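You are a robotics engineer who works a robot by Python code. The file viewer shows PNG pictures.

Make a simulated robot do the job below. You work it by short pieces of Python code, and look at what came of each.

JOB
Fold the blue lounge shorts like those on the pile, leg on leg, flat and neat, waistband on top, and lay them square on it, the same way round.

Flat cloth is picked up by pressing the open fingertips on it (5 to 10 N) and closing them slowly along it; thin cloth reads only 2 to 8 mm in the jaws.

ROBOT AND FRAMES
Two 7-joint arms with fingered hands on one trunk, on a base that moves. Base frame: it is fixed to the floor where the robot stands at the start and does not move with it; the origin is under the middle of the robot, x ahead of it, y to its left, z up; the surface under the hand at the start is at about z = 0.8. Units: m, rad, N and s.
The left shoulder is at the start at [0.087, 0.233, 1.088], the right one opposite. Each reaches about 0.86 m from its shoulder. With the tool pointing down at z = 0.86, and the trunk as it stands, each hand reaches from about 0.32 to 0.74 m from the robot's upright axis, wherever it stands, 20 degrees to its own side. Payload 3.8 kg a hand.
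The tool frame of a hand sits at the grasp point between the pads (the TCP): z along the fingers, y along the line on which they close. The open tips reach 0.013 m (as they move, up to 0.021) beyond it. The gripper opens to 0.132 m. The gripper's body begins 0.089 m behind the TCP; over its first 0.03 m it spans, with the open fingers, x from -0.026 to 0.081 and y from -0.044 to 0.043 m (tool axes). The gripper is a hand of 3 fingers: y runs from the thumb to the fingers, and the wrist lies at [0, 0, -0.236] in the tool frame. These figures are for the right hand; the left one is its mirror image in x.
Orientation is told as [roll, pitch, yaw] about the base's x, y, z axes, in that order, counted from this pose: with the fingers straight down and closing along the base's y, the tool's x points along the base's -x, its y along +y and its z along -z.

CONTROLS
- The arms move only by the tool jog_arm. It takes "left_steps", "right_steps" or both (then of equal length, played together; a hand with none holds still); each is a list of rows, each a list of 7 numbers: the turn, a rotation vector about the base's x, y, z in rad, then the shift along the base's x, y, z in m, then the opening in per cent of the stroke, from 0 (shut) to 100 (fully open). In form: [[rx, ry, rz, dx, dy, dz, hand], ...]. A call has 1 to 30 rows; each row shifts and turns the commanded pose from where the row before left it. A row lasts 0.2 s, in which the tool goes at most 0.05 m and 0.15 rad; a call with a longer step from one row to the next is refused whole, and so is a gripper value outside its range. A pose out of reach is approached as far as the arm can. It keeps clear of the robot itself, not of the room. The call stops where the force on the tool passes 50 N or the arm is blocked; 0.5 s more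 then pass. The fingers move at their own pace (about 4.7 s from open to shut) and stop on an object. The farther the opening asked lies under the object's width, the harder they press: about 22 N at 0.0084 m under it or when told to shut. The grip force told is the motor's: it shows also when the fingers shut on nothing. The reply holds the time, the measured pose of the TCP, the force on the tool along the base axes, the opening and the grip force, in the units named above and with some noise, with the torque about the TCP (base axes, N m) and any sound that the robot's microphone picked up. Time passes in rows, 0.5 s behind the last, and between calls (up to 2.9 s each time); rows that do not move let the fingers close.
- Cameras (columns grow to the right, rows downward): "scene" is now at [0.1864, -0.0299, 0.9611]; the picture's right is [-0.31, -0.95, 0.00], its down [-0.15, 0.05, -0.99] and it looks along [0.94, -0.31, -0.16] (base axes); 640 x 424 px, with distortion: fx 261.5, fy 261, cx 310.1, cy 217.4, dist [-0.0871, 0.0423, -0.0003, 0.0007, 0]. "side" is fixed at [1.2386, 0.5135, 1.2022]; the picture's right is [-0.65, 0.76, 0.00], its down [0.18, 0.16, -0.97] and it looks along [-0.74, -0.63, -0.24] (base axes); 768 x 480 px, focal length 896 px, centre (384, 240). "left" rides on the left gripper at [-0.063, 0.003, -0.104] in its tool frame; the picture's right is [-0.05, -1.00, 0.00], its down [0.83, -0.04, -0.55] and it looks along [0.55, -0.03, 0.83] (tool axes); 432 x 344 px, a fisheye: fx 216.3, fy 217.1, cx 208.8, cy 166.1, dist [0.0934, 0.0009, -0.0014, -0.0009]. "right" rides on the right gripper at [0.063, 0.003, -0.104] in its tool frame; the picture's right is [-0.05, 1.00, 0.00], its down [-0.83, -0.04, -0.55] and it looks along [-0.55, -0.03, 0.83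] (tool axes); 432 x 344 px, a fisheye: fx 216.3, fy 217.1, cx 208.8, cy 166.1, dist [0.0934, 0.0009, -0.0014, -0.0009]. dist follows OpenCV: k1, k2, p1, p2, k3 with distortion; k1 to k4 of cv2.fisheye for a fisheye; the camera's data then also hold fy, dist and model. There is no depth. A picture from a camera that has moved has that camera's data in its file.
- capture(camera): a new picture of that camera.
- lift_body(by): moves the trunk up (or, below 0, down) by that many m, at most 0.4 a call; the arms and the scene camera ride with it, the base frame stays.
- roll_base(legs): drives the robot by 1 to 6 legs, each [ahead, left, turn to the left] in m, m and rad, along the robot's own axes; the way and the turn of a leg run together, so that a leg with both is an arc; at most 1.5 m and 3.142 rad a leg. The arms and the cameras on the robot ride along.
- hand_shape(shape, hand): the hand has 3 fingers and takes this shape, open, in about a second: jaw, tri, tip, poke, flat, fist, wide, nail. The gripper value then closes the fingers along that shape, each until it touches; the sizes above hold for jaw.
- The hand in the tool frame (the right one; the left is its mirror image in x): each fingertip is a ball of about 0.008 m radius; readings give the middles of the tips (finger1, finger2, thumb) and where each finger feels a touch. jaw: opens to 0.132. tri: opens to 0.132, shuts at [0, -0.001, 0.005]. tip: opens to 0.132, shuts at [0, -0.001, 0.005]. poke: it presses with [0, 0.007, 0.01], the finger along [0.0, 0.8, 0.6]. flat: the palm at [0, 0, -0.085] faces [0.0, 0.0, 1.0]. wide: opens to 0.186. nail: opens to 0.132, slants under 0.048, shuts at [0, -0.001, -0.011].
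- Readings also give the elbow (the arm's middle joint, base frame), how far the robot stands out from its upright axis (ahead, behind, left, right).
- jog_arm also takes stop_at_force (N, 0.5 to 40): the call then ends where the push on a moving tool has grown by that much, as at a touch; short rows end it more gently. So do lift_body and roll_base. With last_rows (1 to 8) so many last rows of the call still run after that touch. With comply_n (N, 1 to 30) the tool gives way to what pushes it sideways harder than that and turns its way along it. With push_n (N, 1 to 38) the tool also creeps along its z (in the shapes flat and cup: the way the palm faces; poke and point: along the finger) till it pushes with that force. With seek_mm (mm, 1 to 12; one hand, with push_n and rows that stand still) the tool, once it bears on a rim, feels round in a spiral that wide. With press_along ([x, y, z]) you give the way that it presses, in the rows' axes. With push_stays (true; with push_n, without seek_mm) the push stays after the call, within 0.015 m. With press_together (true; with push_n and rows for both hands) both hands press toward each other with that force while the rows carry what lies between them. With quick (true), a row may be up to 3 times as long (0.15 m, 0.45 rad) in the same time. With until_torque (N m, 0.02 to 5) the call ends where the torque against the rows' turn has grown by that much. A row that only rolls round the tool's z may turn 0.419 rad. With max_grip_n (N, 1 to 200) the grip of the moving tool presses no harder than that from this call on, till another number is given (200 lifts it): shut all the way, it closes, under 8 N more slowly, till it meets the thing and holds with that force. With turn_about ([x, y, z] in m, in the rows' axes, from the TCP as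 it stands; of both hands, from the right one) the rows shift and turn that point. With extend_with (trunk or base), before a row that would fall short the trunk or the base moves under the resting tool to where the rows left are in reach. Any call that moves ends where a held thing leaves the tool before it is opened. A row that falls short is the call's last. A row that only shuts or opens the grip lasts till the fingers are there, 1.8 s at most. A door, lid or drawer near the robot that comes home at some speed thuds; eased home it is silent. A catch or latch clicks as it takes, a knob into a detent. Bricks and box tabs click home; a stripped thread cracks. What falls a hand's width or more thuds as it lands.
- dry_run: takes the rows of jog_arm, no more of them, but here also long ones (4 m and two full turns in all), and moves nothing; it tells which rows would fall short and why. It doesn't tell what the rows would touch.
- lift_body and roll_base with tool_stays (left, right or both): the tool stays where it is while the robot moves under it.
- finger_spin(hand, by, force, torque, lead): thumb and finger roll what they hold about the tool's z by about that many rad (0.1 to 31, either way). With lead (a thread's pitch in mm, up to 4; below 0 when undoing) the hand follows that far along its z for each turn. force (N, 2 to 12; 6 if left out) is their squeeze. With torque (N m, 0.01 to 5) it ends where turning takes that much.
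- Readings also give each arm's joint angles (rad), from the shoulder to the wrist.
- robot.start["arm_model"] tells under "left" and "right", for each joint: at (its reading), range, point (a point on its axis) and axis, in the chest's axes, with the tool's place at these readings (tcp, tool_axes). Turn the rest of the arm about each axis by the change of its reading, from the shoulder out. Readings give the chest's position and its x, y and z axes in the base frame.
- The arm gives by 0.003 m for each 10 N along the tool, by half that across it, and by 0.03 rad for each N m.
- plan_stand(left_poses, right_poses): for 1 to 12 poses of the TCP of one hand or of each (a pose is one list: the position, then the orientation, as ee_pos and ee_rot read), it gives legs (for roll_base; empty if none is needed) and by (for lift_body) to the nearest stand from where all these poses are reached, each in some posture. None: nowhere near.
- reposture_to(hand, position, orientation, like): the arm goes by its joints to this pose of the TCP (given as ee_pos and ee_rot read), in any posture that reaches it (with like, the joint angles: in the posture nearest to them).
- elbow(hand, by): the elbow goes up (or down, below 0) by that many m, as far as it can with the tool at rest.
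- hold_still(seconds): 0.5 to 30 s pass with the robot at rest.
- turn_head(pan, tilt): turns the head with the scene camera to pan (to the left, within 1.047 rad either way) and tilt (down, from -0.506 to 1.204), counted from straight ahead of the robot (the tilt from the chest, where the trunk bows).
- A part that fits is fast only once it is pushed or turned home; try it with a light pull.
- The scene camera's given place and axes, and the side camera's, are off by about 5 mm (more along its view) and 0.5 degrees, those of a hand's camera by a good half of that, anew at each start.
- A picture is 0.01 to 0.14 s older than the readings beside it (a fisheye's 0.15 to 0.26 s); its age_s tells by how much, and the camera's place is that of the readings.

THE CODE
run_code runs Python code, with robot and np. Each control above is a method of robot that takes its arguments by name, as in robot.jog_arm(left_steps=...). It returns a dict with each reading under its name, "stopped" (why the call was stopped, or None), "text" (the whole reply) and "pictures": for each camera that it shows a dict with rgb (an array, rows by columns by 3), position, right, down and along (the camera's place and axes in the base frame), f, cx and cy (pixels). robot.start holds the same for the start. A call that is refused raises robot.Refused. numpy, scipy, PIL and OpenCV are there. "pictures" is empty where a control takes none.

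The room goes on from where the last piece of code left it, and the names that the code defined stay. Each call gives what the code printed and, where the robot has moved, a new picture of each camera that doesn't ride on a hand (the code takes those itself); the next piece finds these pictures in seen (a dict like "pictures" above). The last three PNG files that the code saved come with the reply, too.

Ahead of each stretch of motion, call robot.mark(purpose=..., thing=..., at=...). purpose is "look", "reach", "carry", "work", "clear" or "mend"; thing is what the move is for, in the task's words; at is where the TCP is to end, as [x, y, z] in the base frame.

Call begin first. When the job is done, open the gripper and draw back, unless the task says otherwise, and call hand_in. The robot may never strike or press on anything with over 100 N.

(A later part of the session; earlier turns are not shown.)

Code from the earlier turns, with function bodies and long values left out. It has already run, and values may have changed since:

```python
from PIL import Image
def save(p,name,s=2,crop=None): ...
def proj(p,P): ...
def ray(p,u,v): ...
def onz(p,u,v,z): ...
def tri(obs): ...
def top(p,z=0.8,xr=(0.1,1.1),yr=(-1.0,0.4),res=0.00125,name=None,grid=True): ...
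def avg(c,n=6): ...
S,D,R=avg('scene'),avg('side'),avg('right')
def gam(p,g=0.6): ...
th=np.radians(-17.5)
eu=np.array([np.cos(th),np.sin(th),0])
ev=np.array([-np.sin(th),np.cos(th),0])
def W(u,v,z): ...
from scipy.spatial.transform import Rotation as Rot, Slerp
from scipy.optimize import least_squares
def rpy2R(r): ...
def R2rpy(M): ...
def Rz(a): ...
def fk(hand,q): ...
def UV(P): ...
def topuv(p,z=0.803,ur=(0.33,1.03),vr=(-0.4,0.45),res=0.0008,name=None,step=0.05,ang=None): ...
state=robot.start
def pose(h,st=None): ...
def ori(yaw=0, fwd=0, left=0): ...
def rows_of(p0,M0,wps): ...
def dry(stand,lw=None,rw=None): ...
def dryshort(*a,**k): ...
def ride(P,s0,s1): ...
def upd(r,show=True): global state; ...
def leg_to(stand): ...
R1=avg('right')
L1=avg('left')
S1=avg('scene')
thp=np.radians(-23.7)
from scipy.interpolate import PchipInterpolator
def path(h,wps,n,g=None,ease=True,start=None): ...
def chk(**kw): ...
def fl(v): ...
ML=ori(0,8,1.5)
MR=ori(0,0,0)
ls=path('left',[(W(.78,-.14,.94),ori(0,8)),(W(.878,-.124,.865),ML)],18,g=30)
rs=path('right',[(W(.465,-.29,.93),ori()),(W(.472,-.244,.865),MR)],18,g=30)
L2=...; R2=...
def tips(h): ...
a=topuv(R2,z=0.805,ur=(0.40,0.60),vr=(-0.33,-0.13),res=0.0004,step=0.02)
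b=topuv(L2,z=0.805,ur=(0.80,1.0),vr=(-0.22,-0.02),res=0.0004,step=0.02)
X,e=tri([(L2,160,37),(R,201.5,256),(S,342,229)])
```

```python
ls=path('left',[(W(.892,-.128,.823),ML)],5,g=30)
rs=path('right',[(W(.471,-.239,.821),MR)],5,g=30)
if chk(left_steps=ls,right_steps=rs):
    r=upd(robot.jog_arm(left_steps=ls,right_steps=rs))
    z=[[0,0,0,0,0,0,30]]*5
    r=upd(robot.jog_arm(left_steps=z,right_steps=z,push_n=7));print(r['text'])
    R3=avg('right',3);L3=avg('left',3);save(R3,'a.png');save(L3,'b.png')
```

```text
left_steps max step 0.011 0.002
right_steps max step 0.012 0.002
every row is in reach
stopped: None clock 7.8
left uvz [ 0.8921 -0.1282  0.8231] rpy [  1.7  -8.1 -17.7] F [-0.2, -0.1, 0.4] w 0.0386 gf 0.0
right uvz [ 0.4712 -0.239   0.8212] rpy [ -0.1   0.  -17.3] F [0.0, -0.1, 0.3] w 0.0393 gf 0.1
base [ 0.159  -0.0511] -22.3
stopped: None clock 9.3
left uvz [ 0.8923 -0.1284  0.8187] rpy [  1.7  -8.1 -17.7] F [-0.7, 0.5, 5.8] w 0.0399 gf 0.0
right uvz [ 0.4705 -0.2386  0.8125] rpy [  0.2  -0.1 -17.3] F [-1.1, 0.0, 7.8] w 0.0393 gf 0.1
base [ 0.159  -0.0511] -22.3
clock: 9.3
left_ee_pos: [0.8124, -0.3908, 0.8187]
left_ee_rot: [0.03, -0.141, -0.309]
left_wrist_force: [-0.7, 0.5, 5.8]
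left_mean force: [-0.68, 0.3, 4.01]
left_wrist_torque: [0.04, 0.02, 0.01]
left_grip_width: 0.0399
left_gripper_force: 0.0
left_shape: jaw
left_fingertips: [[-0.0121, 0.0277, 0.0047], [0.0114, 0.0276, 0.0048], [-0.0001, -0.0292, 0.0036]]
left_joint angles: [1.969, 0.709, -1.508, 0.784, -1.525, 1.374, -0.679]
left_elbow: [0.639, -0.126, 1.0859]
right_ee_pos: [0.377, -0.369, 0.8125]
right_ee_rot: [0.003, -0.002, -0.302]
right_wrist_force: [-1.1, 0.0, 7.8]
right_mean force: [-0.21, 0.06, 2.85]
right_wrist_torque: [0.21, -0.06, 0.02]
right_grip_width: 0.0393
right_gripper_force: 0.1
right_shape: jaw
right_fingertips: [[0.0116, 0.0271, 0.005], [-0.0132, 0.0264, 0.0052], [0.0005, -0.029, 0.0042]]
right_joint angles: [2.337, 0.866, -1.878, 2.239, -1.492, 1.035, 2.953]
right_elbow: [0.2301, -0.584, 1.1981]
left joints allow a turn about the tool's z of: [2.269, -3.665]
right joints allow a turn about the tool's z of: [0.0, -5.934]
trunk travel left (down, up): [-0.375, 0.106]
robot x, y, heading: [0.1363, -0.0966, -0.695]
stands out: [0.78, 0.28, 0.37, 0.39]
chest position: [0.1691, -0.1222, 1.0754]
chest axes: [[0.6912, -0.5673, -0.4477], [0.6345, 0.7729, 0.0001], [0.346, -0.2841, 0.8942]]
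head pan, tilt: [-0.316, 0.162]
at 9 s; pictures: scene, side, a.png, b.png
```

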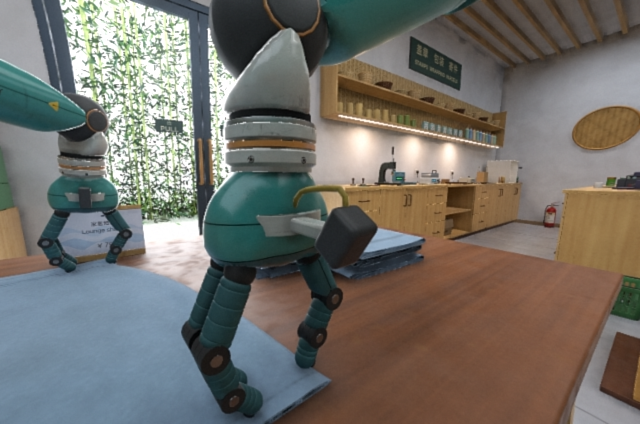

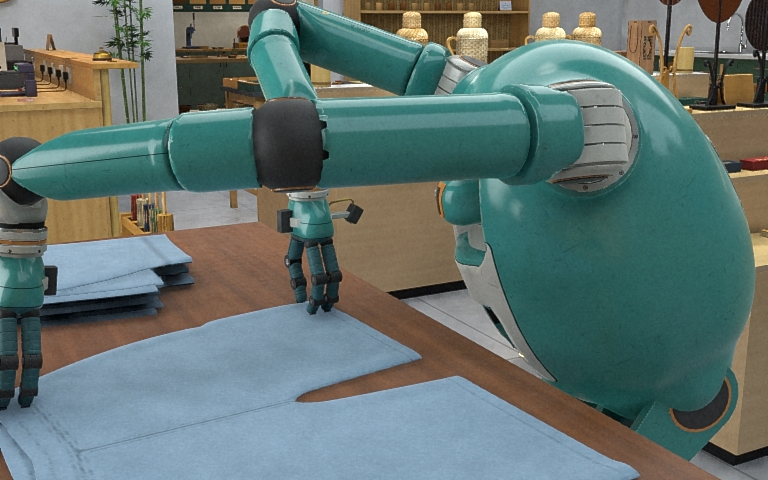

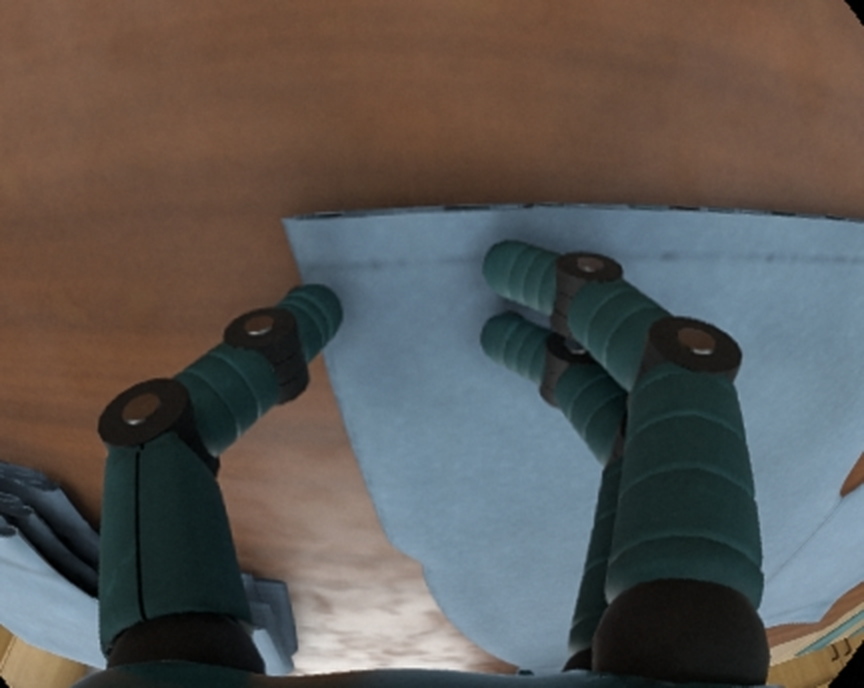

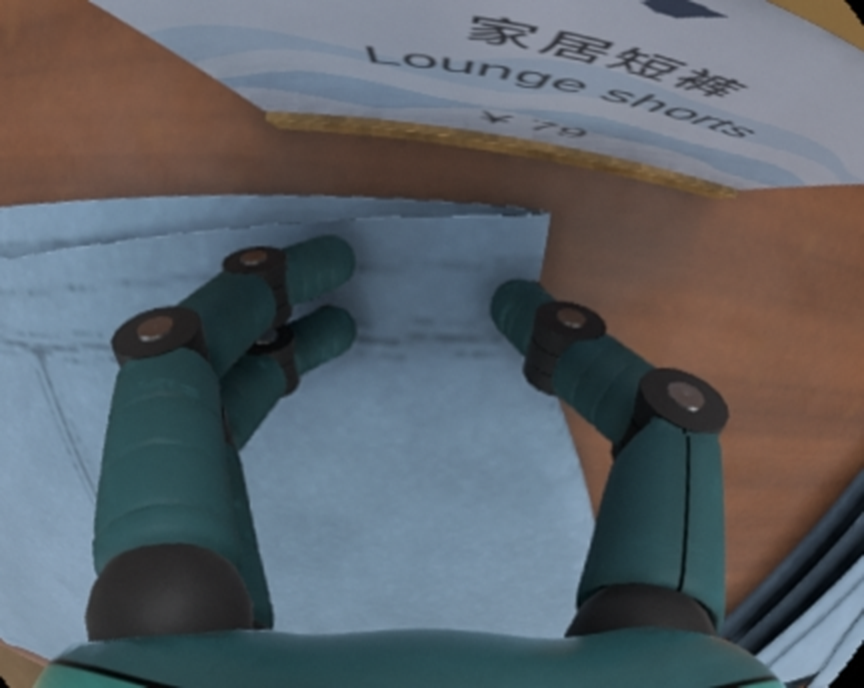

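```python
robot.mark(purpose='work',thing='blue lounge shorts: pinch up the right side seam',at=fl(W(.471,-.22,.813)))
ls=[[0,0,0,0,0,0,30]]*2;rs=[[*fl(eu*0.014),0,0,0,30]]*2
n=12
for i in range(1,n+1):
    g=30*(1-i/n);d=fl(ev*0.018/n)
    ls=ls+[[0,0,0,*d,g]];rs=rs+[[0,0,0,*d,g]]
ls=ls+[[0,0,0,0,0,0,0]]*2;rs=rs+[[0,0,0,0,0,0,0]]*2
r=upd(robot.jog_arm(left_steps=ls,right_steps=rs,push_n=7));print(r['text'])
R3=avg('right',3);L3=avg('left',3);save(R3,'a.png');save(L3,'b.png')
```

```text
stopped: None clock 13.0
left uvz [ 0.8933 -0.1124  0.8174] rpy [  1.5  -8.2 -17.7] F [-2.0, -1.9, 6.6] w 0.0092 gf 22.2
right uvz [ 0.4712 -0.2211  0.8125] rpy [  1.3  -0.4 -17.2] F [-0.2, -1.4, 7.3] w 0.0073 gf 21.9
base [ 0.159  -0.0511] -22.3
clock: 13.0
left_ee_pos: [0.8182, -0.3758, 0.8174]
left_ee_rot: [0.026, -0.143, -0.309]
left_wrist_force: [-2.0, -1.9, 6.6]
left_mean force: [-1.95, -2.28, 7.37]
left_wrist_torque: [0.02, 0.06, -0.01]
left_grip_width: 0.0092
left_gripper_force: 22.2
left_shape: jaw
left_fingertips: [[-0.0118, 0.0084, 0.0027], [0.0124, 0.0096, 0.0031], [0.0002, -0.0068, 0.0006]]
left_joint angles: [1.958, 0.77, -1.508, 0.857, -1.527, 1.361, -0.667]
left_elbow: [0.648, -0.108, 1.0872]
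right_ee_pos: [0.3829, -0.3526, 0.8125]
right_ee_rot: [0.023, -0.007, -0.3]
right_wrist_force: [-0.2, -1.4, 7.3]
right_mean force: [-0.14, -1.29, 7.68]
right_wrist_torque: [0.04, -0.06, 0.01]
right_grip_width: 0.0073
right_gripper_force: 21.9
right_shape: jaw
right_fingertips: [[0.0122, 0.0062, 0.0035], [-0.0122, 0.0071, 0.003], [0.0005, -0.0056, 0.0011]]
right_joint angles: [2.328, 0.829, -1.854, 2.231, -1.494, 1.026, 2.988]
right_elbow: [0.2398, -0.577, 1.194]
left joints allow a turn about the tool's z of: [2.269, -3.665]
right joints allow a turn about the tool's z of: [0.0, -5.934]
trunk travel left (down, up): [-0.375, 0.106]
robot x, y, heading: [0.1363, -0.0966, -0.695]
stands out: [0.77, 0.28, 0.39, 0.38]
chest position: [0.169, -0.1225, 1.0753]
chest axes: [[0.6911, -0.5671, -0.4479], [0.6345, 0.7729, 0.0004], [0.346, -0.2845, 0.8941]]
head pan, tilt: [-0.316, 0.162]
at 13 s; pictures: scene, side, a.png, b.png
```

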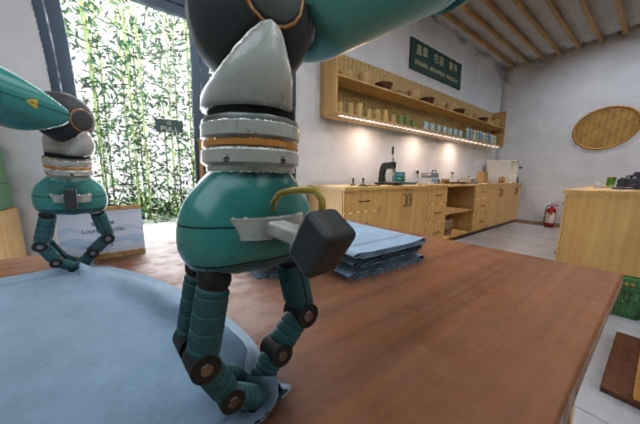

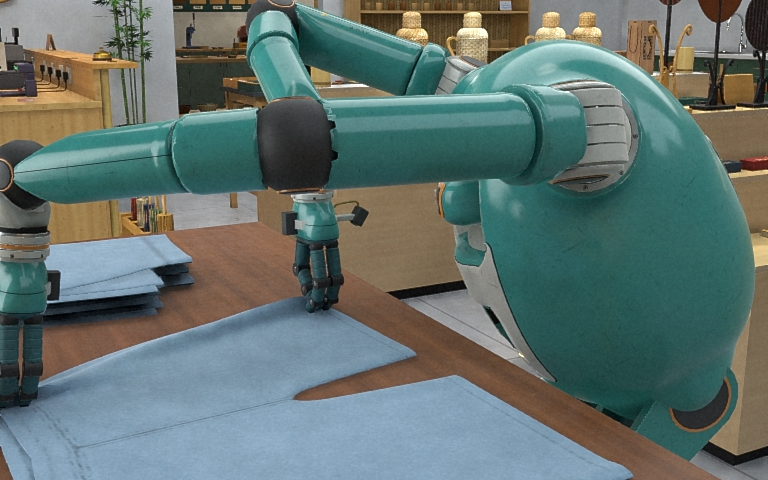

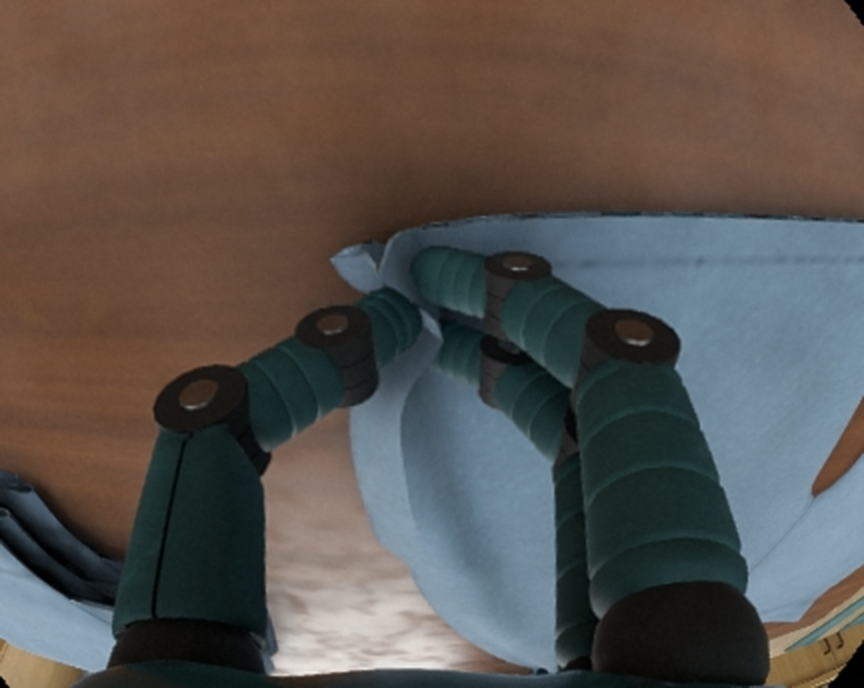

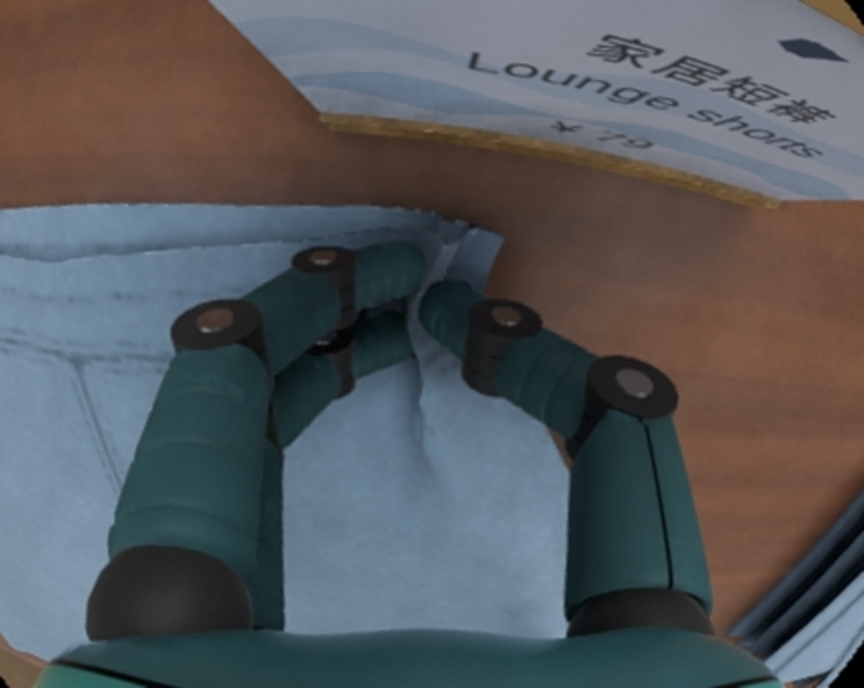

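```python
vc=0.030
rs=path('right',[(W(.472,-.195,.895),ori(3),0.42),(W(.474,vc-.15,.985),ori(9),1)],12,g=0)
ls=path('left',[(W(.889,-.097,.86),ori(3,10),0.42),(W(.887,vc-.075,.905),ori(9,12),1)],12,g=0)
if chk(left_steps=ls,right_steps=rs):
    robot.mark(purpose='work',thing='blue lounge shorts: fold leg on leg',at=fl(W(.471,.29,.83)))
    r=upd(robot.jog_arm(left_steps=ls,right_steps=rs));print(r['right_joint angles'])
    R3=avg('right',3);L3=avg('left',3);save(R3,'a.png');save(L3,'b.png')
```

```text
left_steps max step 0.012 0.02
right_steps max step 0.022 0.018
every row is in reach
stopped: None clock 15.8
left uvz [ 0.8874 -0.0436  0.901 ] rpy [ -1.8 -11.8  -8.4] F [-0.9, -0.3, -0.3] w 0.0056 gf 21.5
right uvz [ 0.4742 -0.1195  0.9823] rpy [-0.1  0.2 -8.7] F [0.5, -0.2, -0.6] w 0.0066 gf 22.1
base [ 0.159  -0.0511] -22.3
[2.62, 0.672, -1.529, 1.988, -1.002, 1.316, 2.805]
at 17 s; pictures: scene, side, a.png, b.png
```

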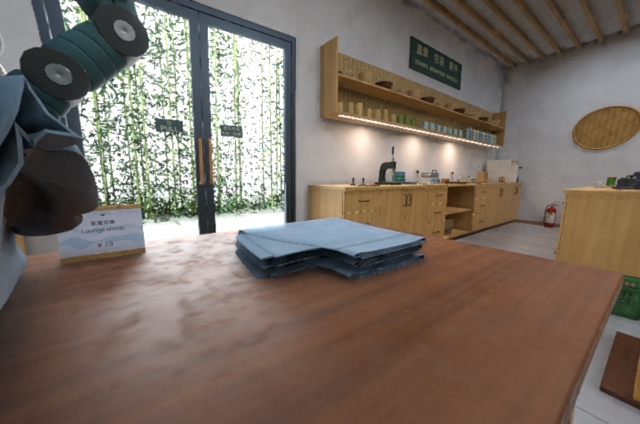

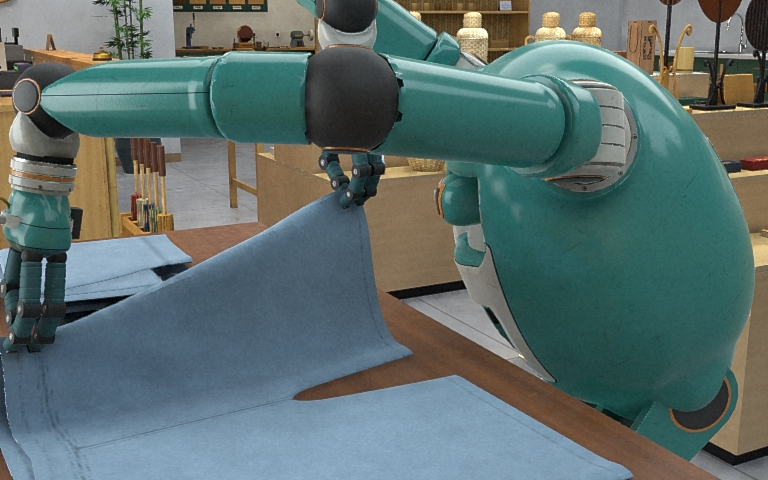

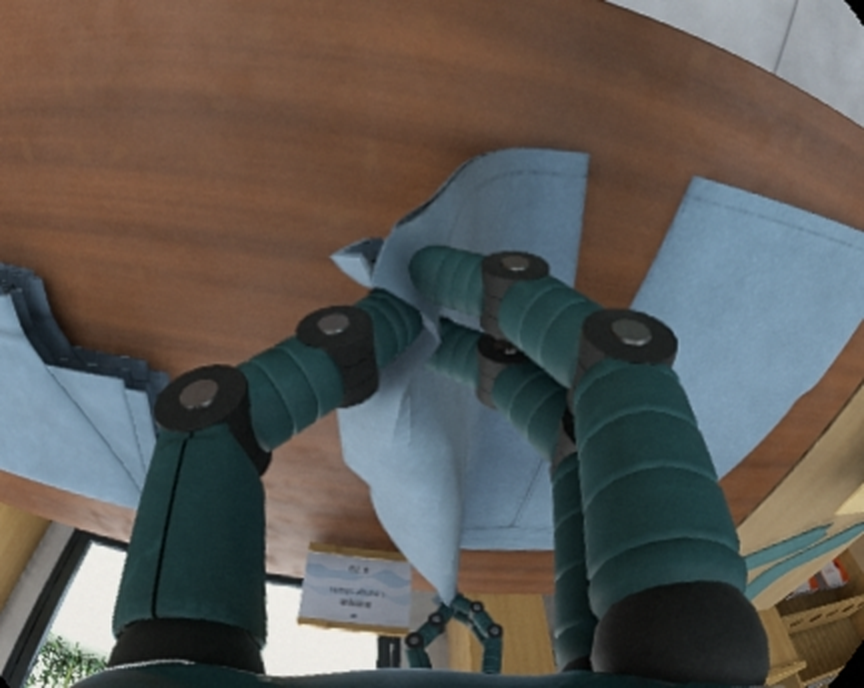

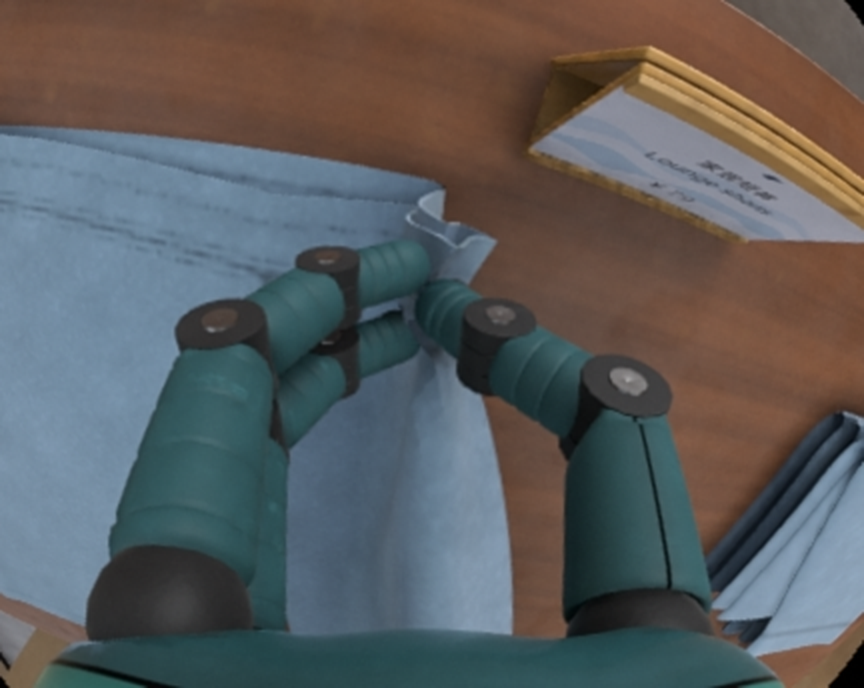

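```python
def cur_stand():
    x,y,hd=state['robot x, y, heading'];u=UV([x,y,0]);return np.array([u[0],u[1],np.degrees(hd-th)])
def fit_ride(tA,tB):
    s=cur_stand();A=UV(pose('right')[0]);B=UV(pose('left')[0])
    f=lambda x:np.r_[ride(A,s,x)[:2]-tA,ride(B,s,x)[:2]-tB]
    o=least_squares(f,s);return o.x,o.fun
s1,e=fit_ride([.474,vc+.148],[.887,vc+.075]);print(s1,e)
edge=lambda s:0.35-(W(s[0],s[1],0)@np.array([0.932,-0.363,0]));print('to edge',edge(s1),edge(cur_stand()))
print(dryshort(s1,[(W(.887,.105,.901),ori(-10,12)),(W(.892,.18,.825),ori(0,15,-35))],[(W(.474,.178,.982),ori(-10)),(W(.472,.285,.825),ori(0,0,-35))]))
if edge(s1)>0.17:
    r=upd(robot.roll_base(legs=[leg_to(s1)]))
    R3=avg('right',3);L3=avg('left',3);save(R3,'a.png');save(L3,'b.png')
```

```text
[  0.2022   0.3522 -42.7616] [-0.0003  0.0001  0.0003 -0.0001]
to edge 0.17139432038773691 0.18790259999999995
right hand would fall short: row 2 (row 2: the arm would meet the other arm; short by 0.017 m and 0.052 rad; the last pose is in reach with the trunk moved by 0.05 m; wit
stopped: stopped in leg 1: the robot was blocked (the scanner: something stands in the base's way); the commanded pose is now the measured one clock 23.3
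left uvz [0.877  0.0531 0.9008] rpy [ -1.7 -11.8 -22.2] F [-0.4, 0.4, -0.3] w 0.0056 gf 22.5
right uvz [0.4568 0.0771 0.9815] rpy [ -0.1   0.2 -22.5] F [0.9, -0.4, -0.5] w 0.0066 gf 21.8
base [0.1663 0.2187] -35.9
at 23 s; pictures: scene, side, a.png, b.png
```

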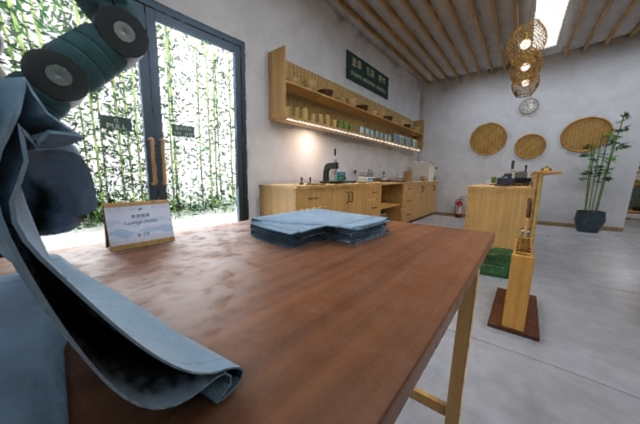

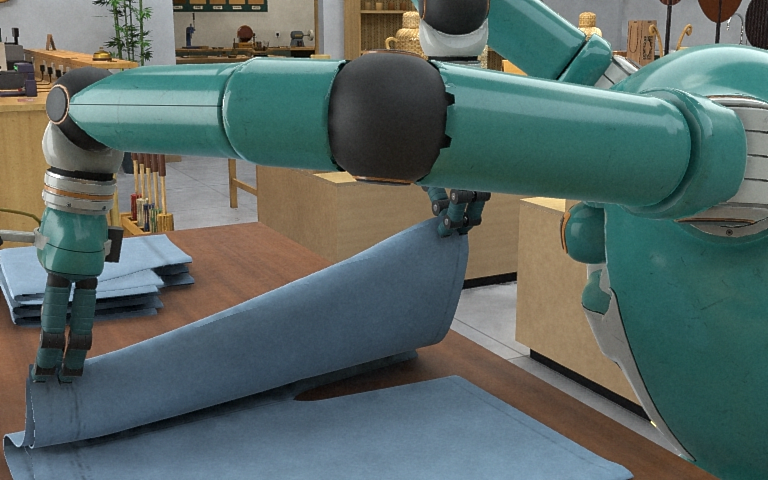

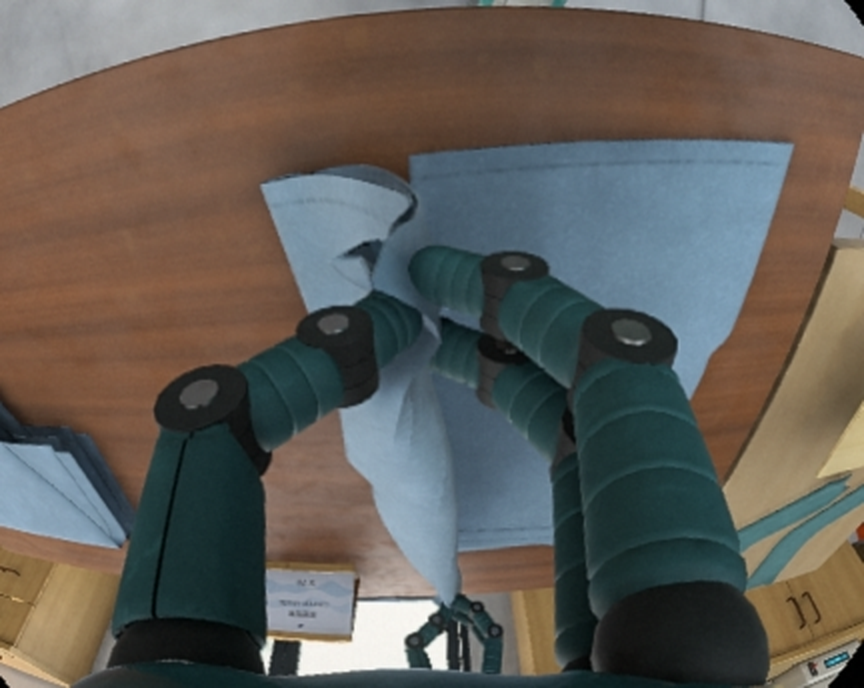

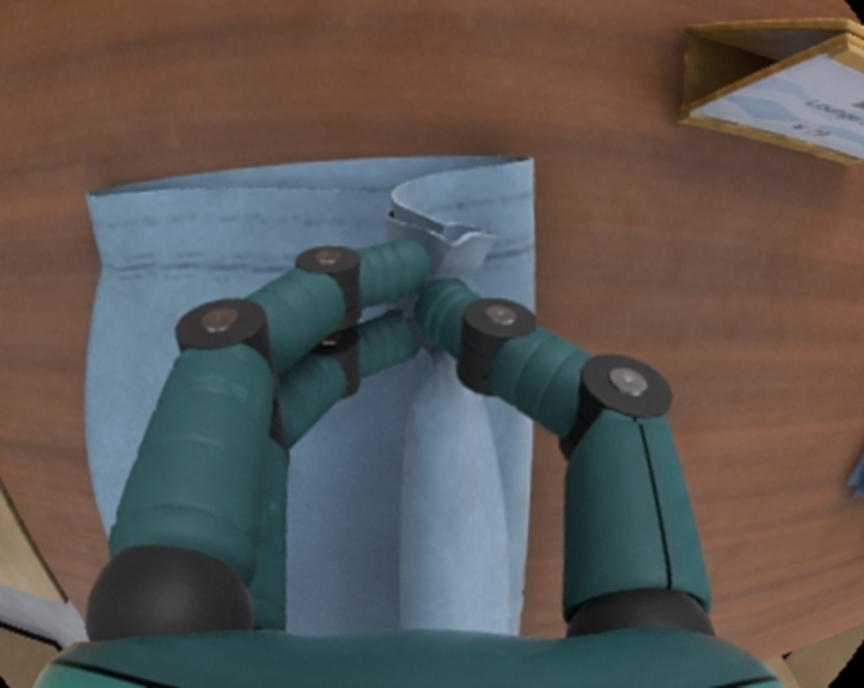

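```python
a=topuv(R3,z=0.803,ur=(0.35,0.98),vr=(-0.1,0.45),res=0.0008)
b=topuv(L3,z=0.803,ur=(0.35,0.98),vr=(-0.1,0.45),res=0.0008)
Image.fromarray(np.hstack([a,b])).save('a.png')
print(cur_stand())
for tl in (0,-10,-20,-30):
  for yaw in (0,-12):
    rs=path('right',[(W(.468,.19,.95),ori(yaw-5,0,tl*.4),0.5),(W(.472,.28,.83),ori(yaw,0,tl),1)],14,g=0)
    ls=path('left',[(W(.885,.12,.885),ori(-8,14,-15),0.5),(W(.892,.172,.83),ori(0,15,-35),1)],14,g=0)
    print(tl,yaw);chk(left_steps=ls,right_steps=rs)
```

```text
[  0.1663   0.2187 -35.8997]
0 0
left_steps max step 0.013 0.07
right_steps max step 0.026 0.017
every row is in reach
0 -12
left_steps max step 0.013 0.07
right_steps max step 0.026 0.041
every row is in reach
-10 0
left_steps max step 0.013 0.07
right_steps max step 0.026 0.024
every row is in reach
-10 -12
left_steps max step 0.013 0.07
right_steps max step 0.026 0.042
every row is in reach
-20 0
left_steps max step 0.013 0.07
right_steps max step 0.026 0.039
right hand would fall short: row 11, 12, 13, 14 (row 11: the arm would meet the other arm; short by 0.012 m and 0.017 rad; the last pose is in reach with the trunk moved by 0.05 m; with extend_with the robot looks for a place from which the rows are in reach)
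-20 -12
left_steps max step 0.013 0.07
right_steps max step 0.026 0.046
right hand would fall short: row 9 (row 9: joint 1, 7 at its end (1 is at the shoulder); short by 0.025 m and 0.035 rad; the last pose is in reach with the trunk moved by 0.05 m; with extend_with the robot looks for a place from which the rows are in reach)
-30 0
left_steps max step 0.013 0.07
right_steps max step 0.026 0.056
right hand would fall short: row 11, 12, 13, 14 (row 11: the arm would meet the other arm; short by 0.024 m and 0.052 rad; no clear posture reaches the last pose from here; it does with the base -0.141 m ahead and 0.141 to the left; with extend_with the robot looks for a place from which the rows are in reach)
-30 -12
left_steps max step 0.013 0.07
right_steps max step 0.026 0.054
right hand would fall short: row 8, 10 (row 8: joint 1, 7 at its end (1 is at the shoulder); short by 0.023 m and 0.052 rad; no clear posture reaches the last pose from here; it does with the base -0.141 m ahead and 0.141 to the left; with extend_with the robot looks for a place from which the rows are in reach)
at 23 s; pictures: scene, side, a.png
```

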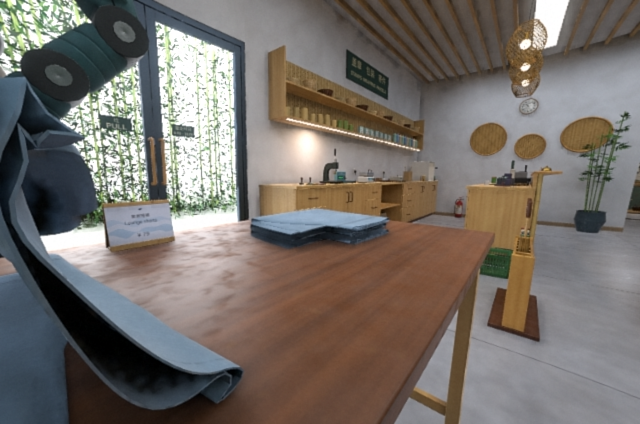

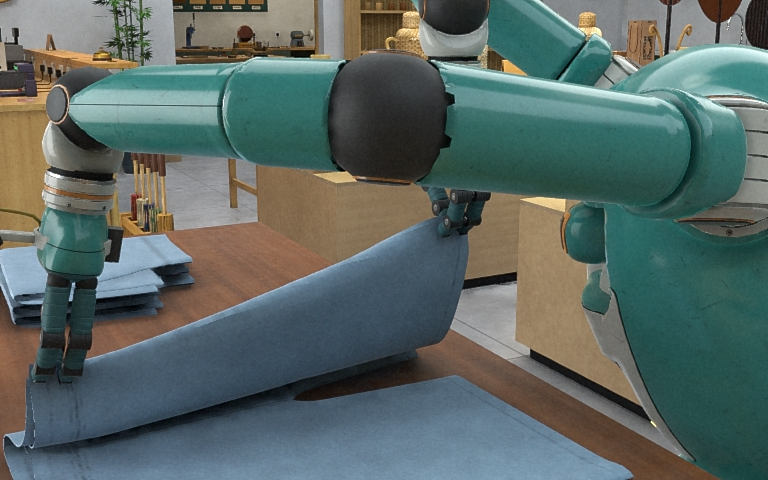

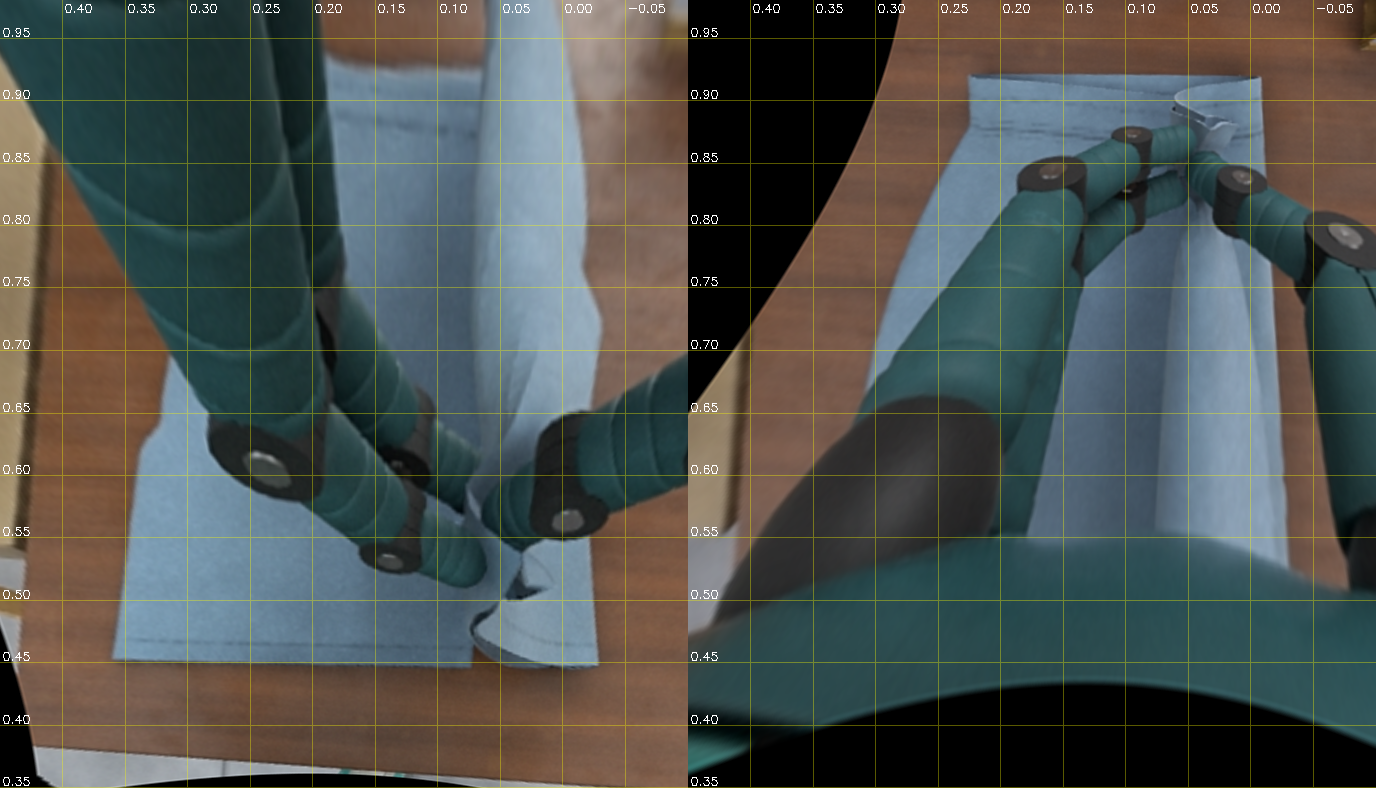

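```python
tl=-13
rs=path('right',[(W(.468,.19,.955),ori(-4,0,tl*.4),0.5),(W(.474,.282,.835),ori(0,0,tl),1)],16,g=0)
ls=path('left',[(W(.885,.118,.885),ori(-3,14,-15),0.5),(W(.893,.172,.835),ori(0,12,-35),1)],16,g=0)
if chk(left_steps=ls,right_steps=rs):
    r=upd(robot.jog_arm(left_steps=ls,right_steps=rs));print(r['right_joint angles'])
    R3=avg('right',3);L3=avg('left',3);save(R3,'a.png');save(L3,'b.png')
    a=topuv(R3,z=0.808,ur=(0.35,0.98),vr=(-0.1,0.45),res=0.0008)
    b=topuv(L3,z=0.808,ur=(0.35,0.98),vr=(-0.1,0.45),res=0.0008)
    Image.fromarray(np.hstack([a,b])).save('c.png')
```

```text
left_steps max step 0.011 0.055
right_steps max step 0.023 0.023
right hand would fall short: row 14, 15, 16 (row 14: the arm would meet the other arm; short by 0.014 m and 0.017 rad; the last pose is in reach with the trunk moved by 0.05 m; with extend_with the robot looks for a place from which the rows are in reach)
at 23 s; pictures: scene, side
```

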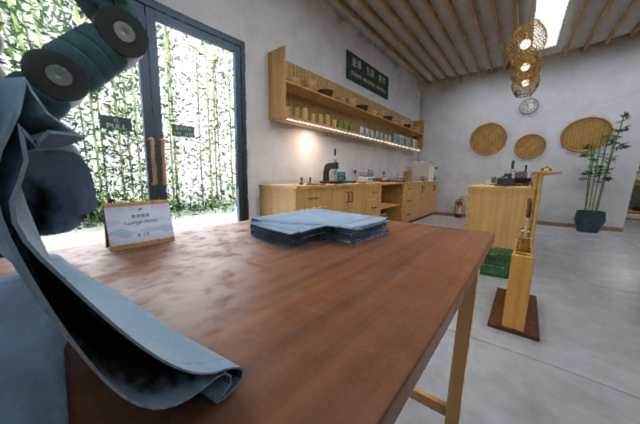

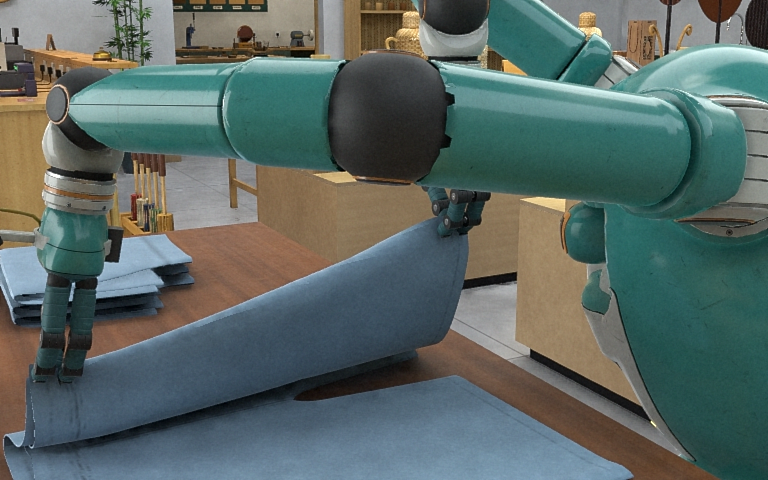

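```python
for tl in (-9,-5,0):
    rs=path('right',[(W(.468,.19,.955),ori(-4,0,tl*.4),0.5),(W(.474,.282,.833),ori(0,0,tl),1)],16,g=0)
    ls=path('left',[(W(.885,.118,.885),ori(-3,14,-15),0.5),(W(.893,.172,.835),ori(0,15,-35),1)],16,g=0)
    if chk(left_steps=ls,right_steps=rs):
        print(tl)
        r=upd(robot.jog_arm(left_steps=ls,right_steps=rs));print(r['right_joint angles'])
        R3=avg('right',3);L3=avg('left',3);save(R3,'a.png');save(L3,'b.png')
        a=topuv(R3,z=0.808,ur=(0.35,0.98),vr=(-0.1,0.45),res=0.0008)
        b=topuv(L3,z=0.808,ur=(0.35,0.98),vr=(-0.1,0.45),res=0.0008)
        Image.fromarray(np.hstack([a,b])).save('c.png');break
```

```text
left_steps max step 0.011 0.054
right_steps max step 0.023 0.018
every row is in reach
-9
stopped: None clock 27.7
left uvz [0.8925 0.172  0.8355] rpy [-36.  -12.4  -8.6] F [-0.8, -0.4, -0.3] w 0.0056 gf 21.3
right uvz [0.4741 0.2818 0.8331] rpy [ -8.9  -0.1 -17.4] F [0.3, -0.7, 0.3] w 0.004 gf 21.9
base [0.1663 0.2187] -35.9
[2.667, -0.173, -1.632, 1.459, -1.087, 1.211, 2.964]
at 28 s; pictures: scene, side, a.png, b.png, c.png
```

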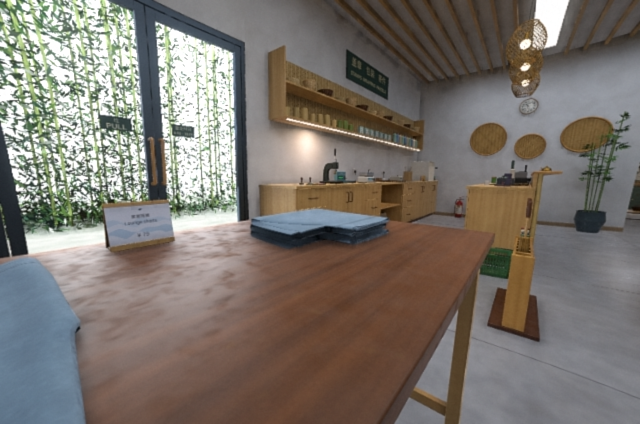

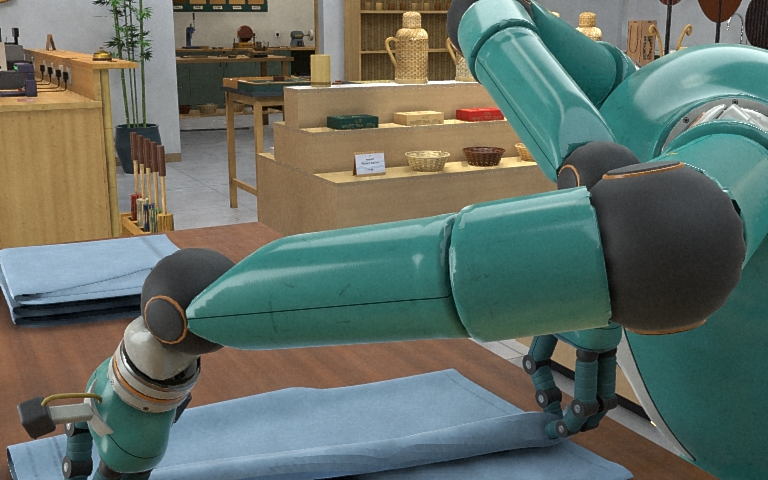

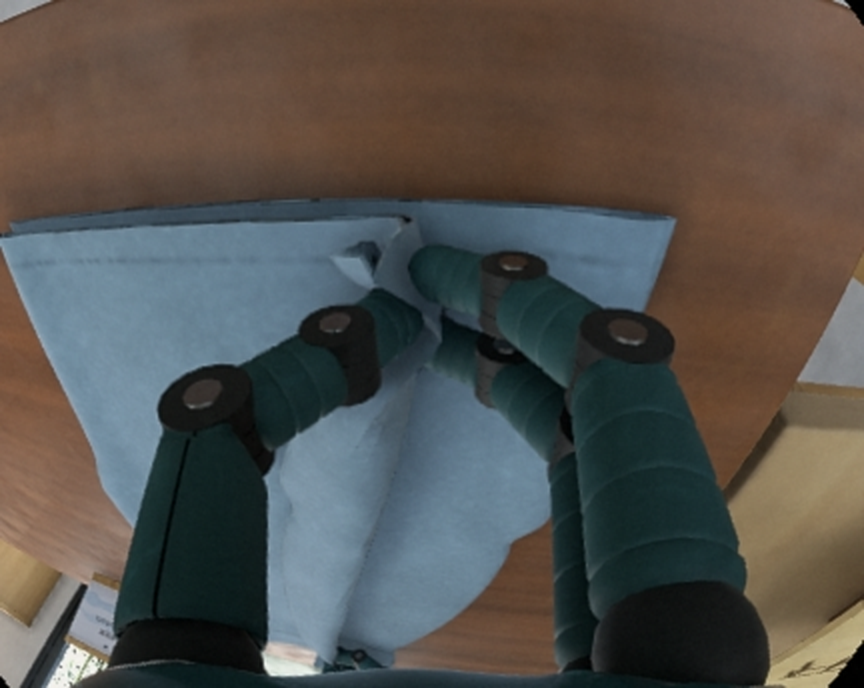

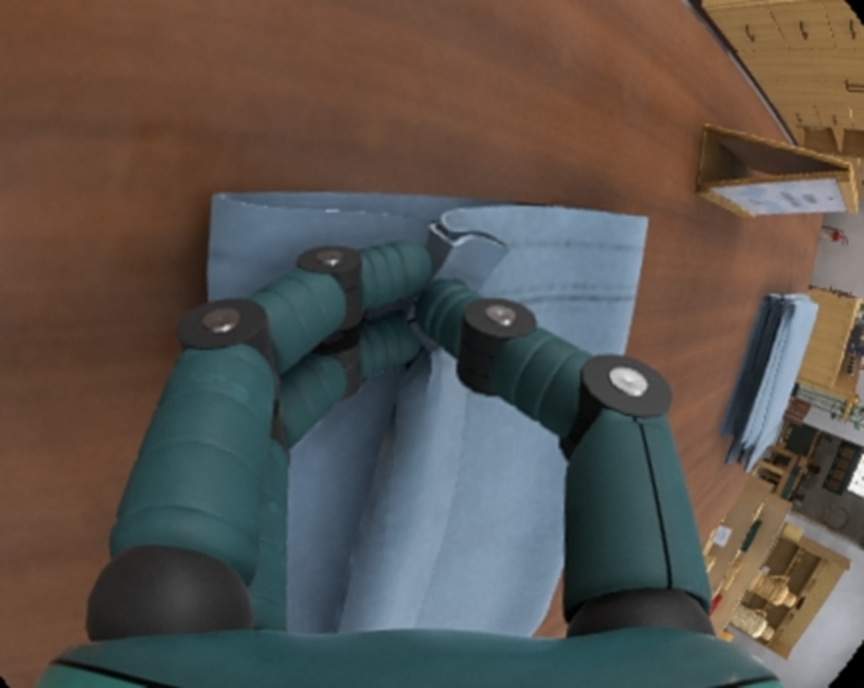

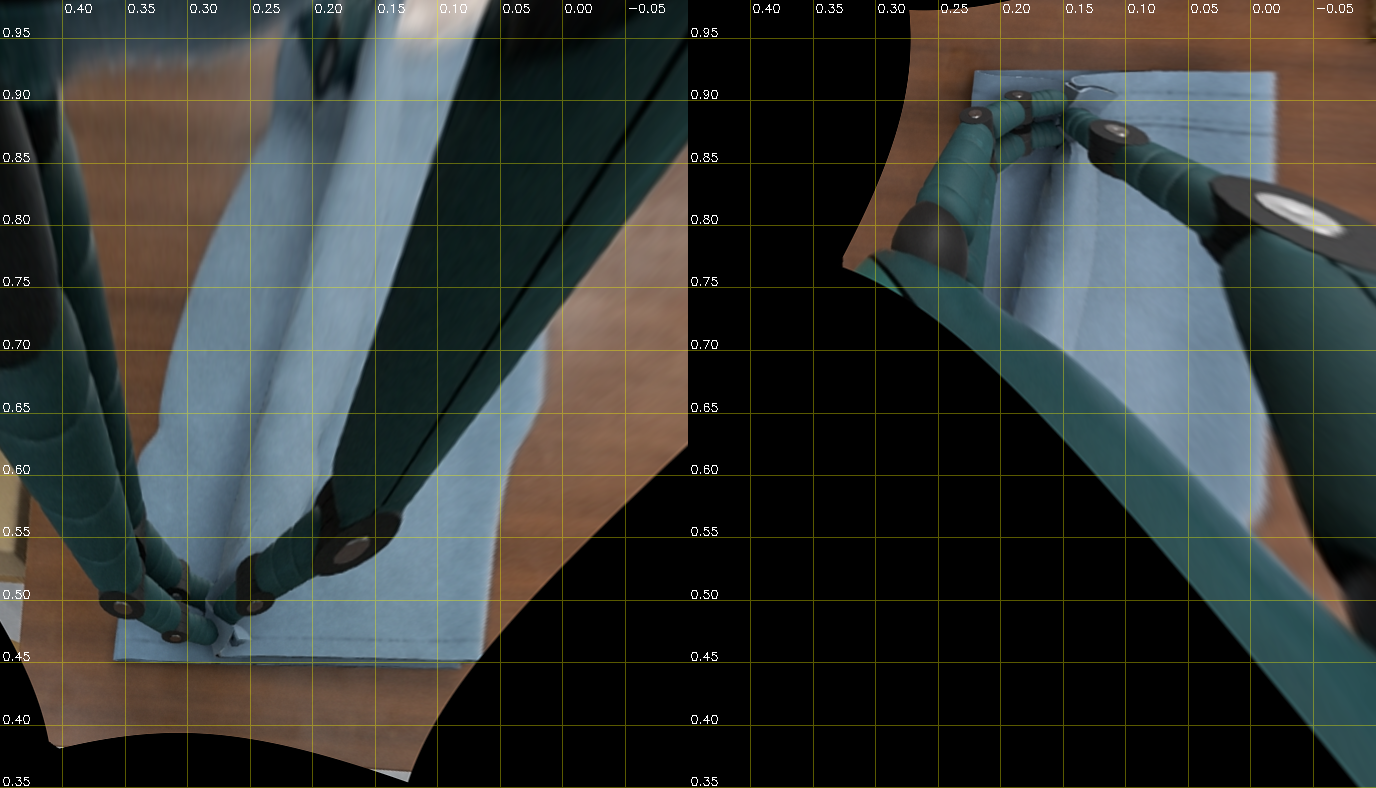

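```python
gf=lambda s:2+s*46
rs=path('right',[(W(.474,.288,.836),ori(0,0,-6))],11,g=gf,ease=False)
ls=path('left',[(W(.893,.184,.852),ori(0,15,-30))],11,g=gf,ease=False)
if chk(left_steps=ls,right_steps=rs):
    robot.mark(purpose='clear',thing='blue lounge shorts: let the side seam go',at=fl(W(.474,.288,.836)))
    r=upd(robot.jog_arm(left_steps=ls,right_steps=rs));print(r['right_joint angles'])
    R3=avg('right',3);L3=avg('left',3);save(R3,'a.png');save(L3,'b.png')
    a=topuv(R3,z=0.808,ur=(0.35,0.98),vr=(-0.1,0.45),res=0.0008)
    b=topuv(L3,z=0.808,ur=(0.35,0.98),vr=(-0.1,0.45),res=0.0008)
    Image.fromarray(np.hstack([a,b])).save('c.png')
```

```text
left_steps max step 0.002 0.008
right_steps max step 0.001 0.005
every row is in reach
stopped: None clock 30.4
left uvz [0.8933 0.1838 0.8521] rpy [-31.1 -12.8 -10. ] F [0.0, -0.5, -0.2] w 0.0624 gf 0.1
right uvz [0.4747 0.2881 0.8361] rpy [ -5.9   0.2 -17.5] F [-0.3, -0.2, 0.1] w 0.0627 gf 0.1
base [0.1663 0.2187] -35.9
[2.651, -0.15, -1.62, 1.473, -1.089, 1.18, 2.962]
at 30 s; pictures: scene, side, a.png, b.png, c.png
```

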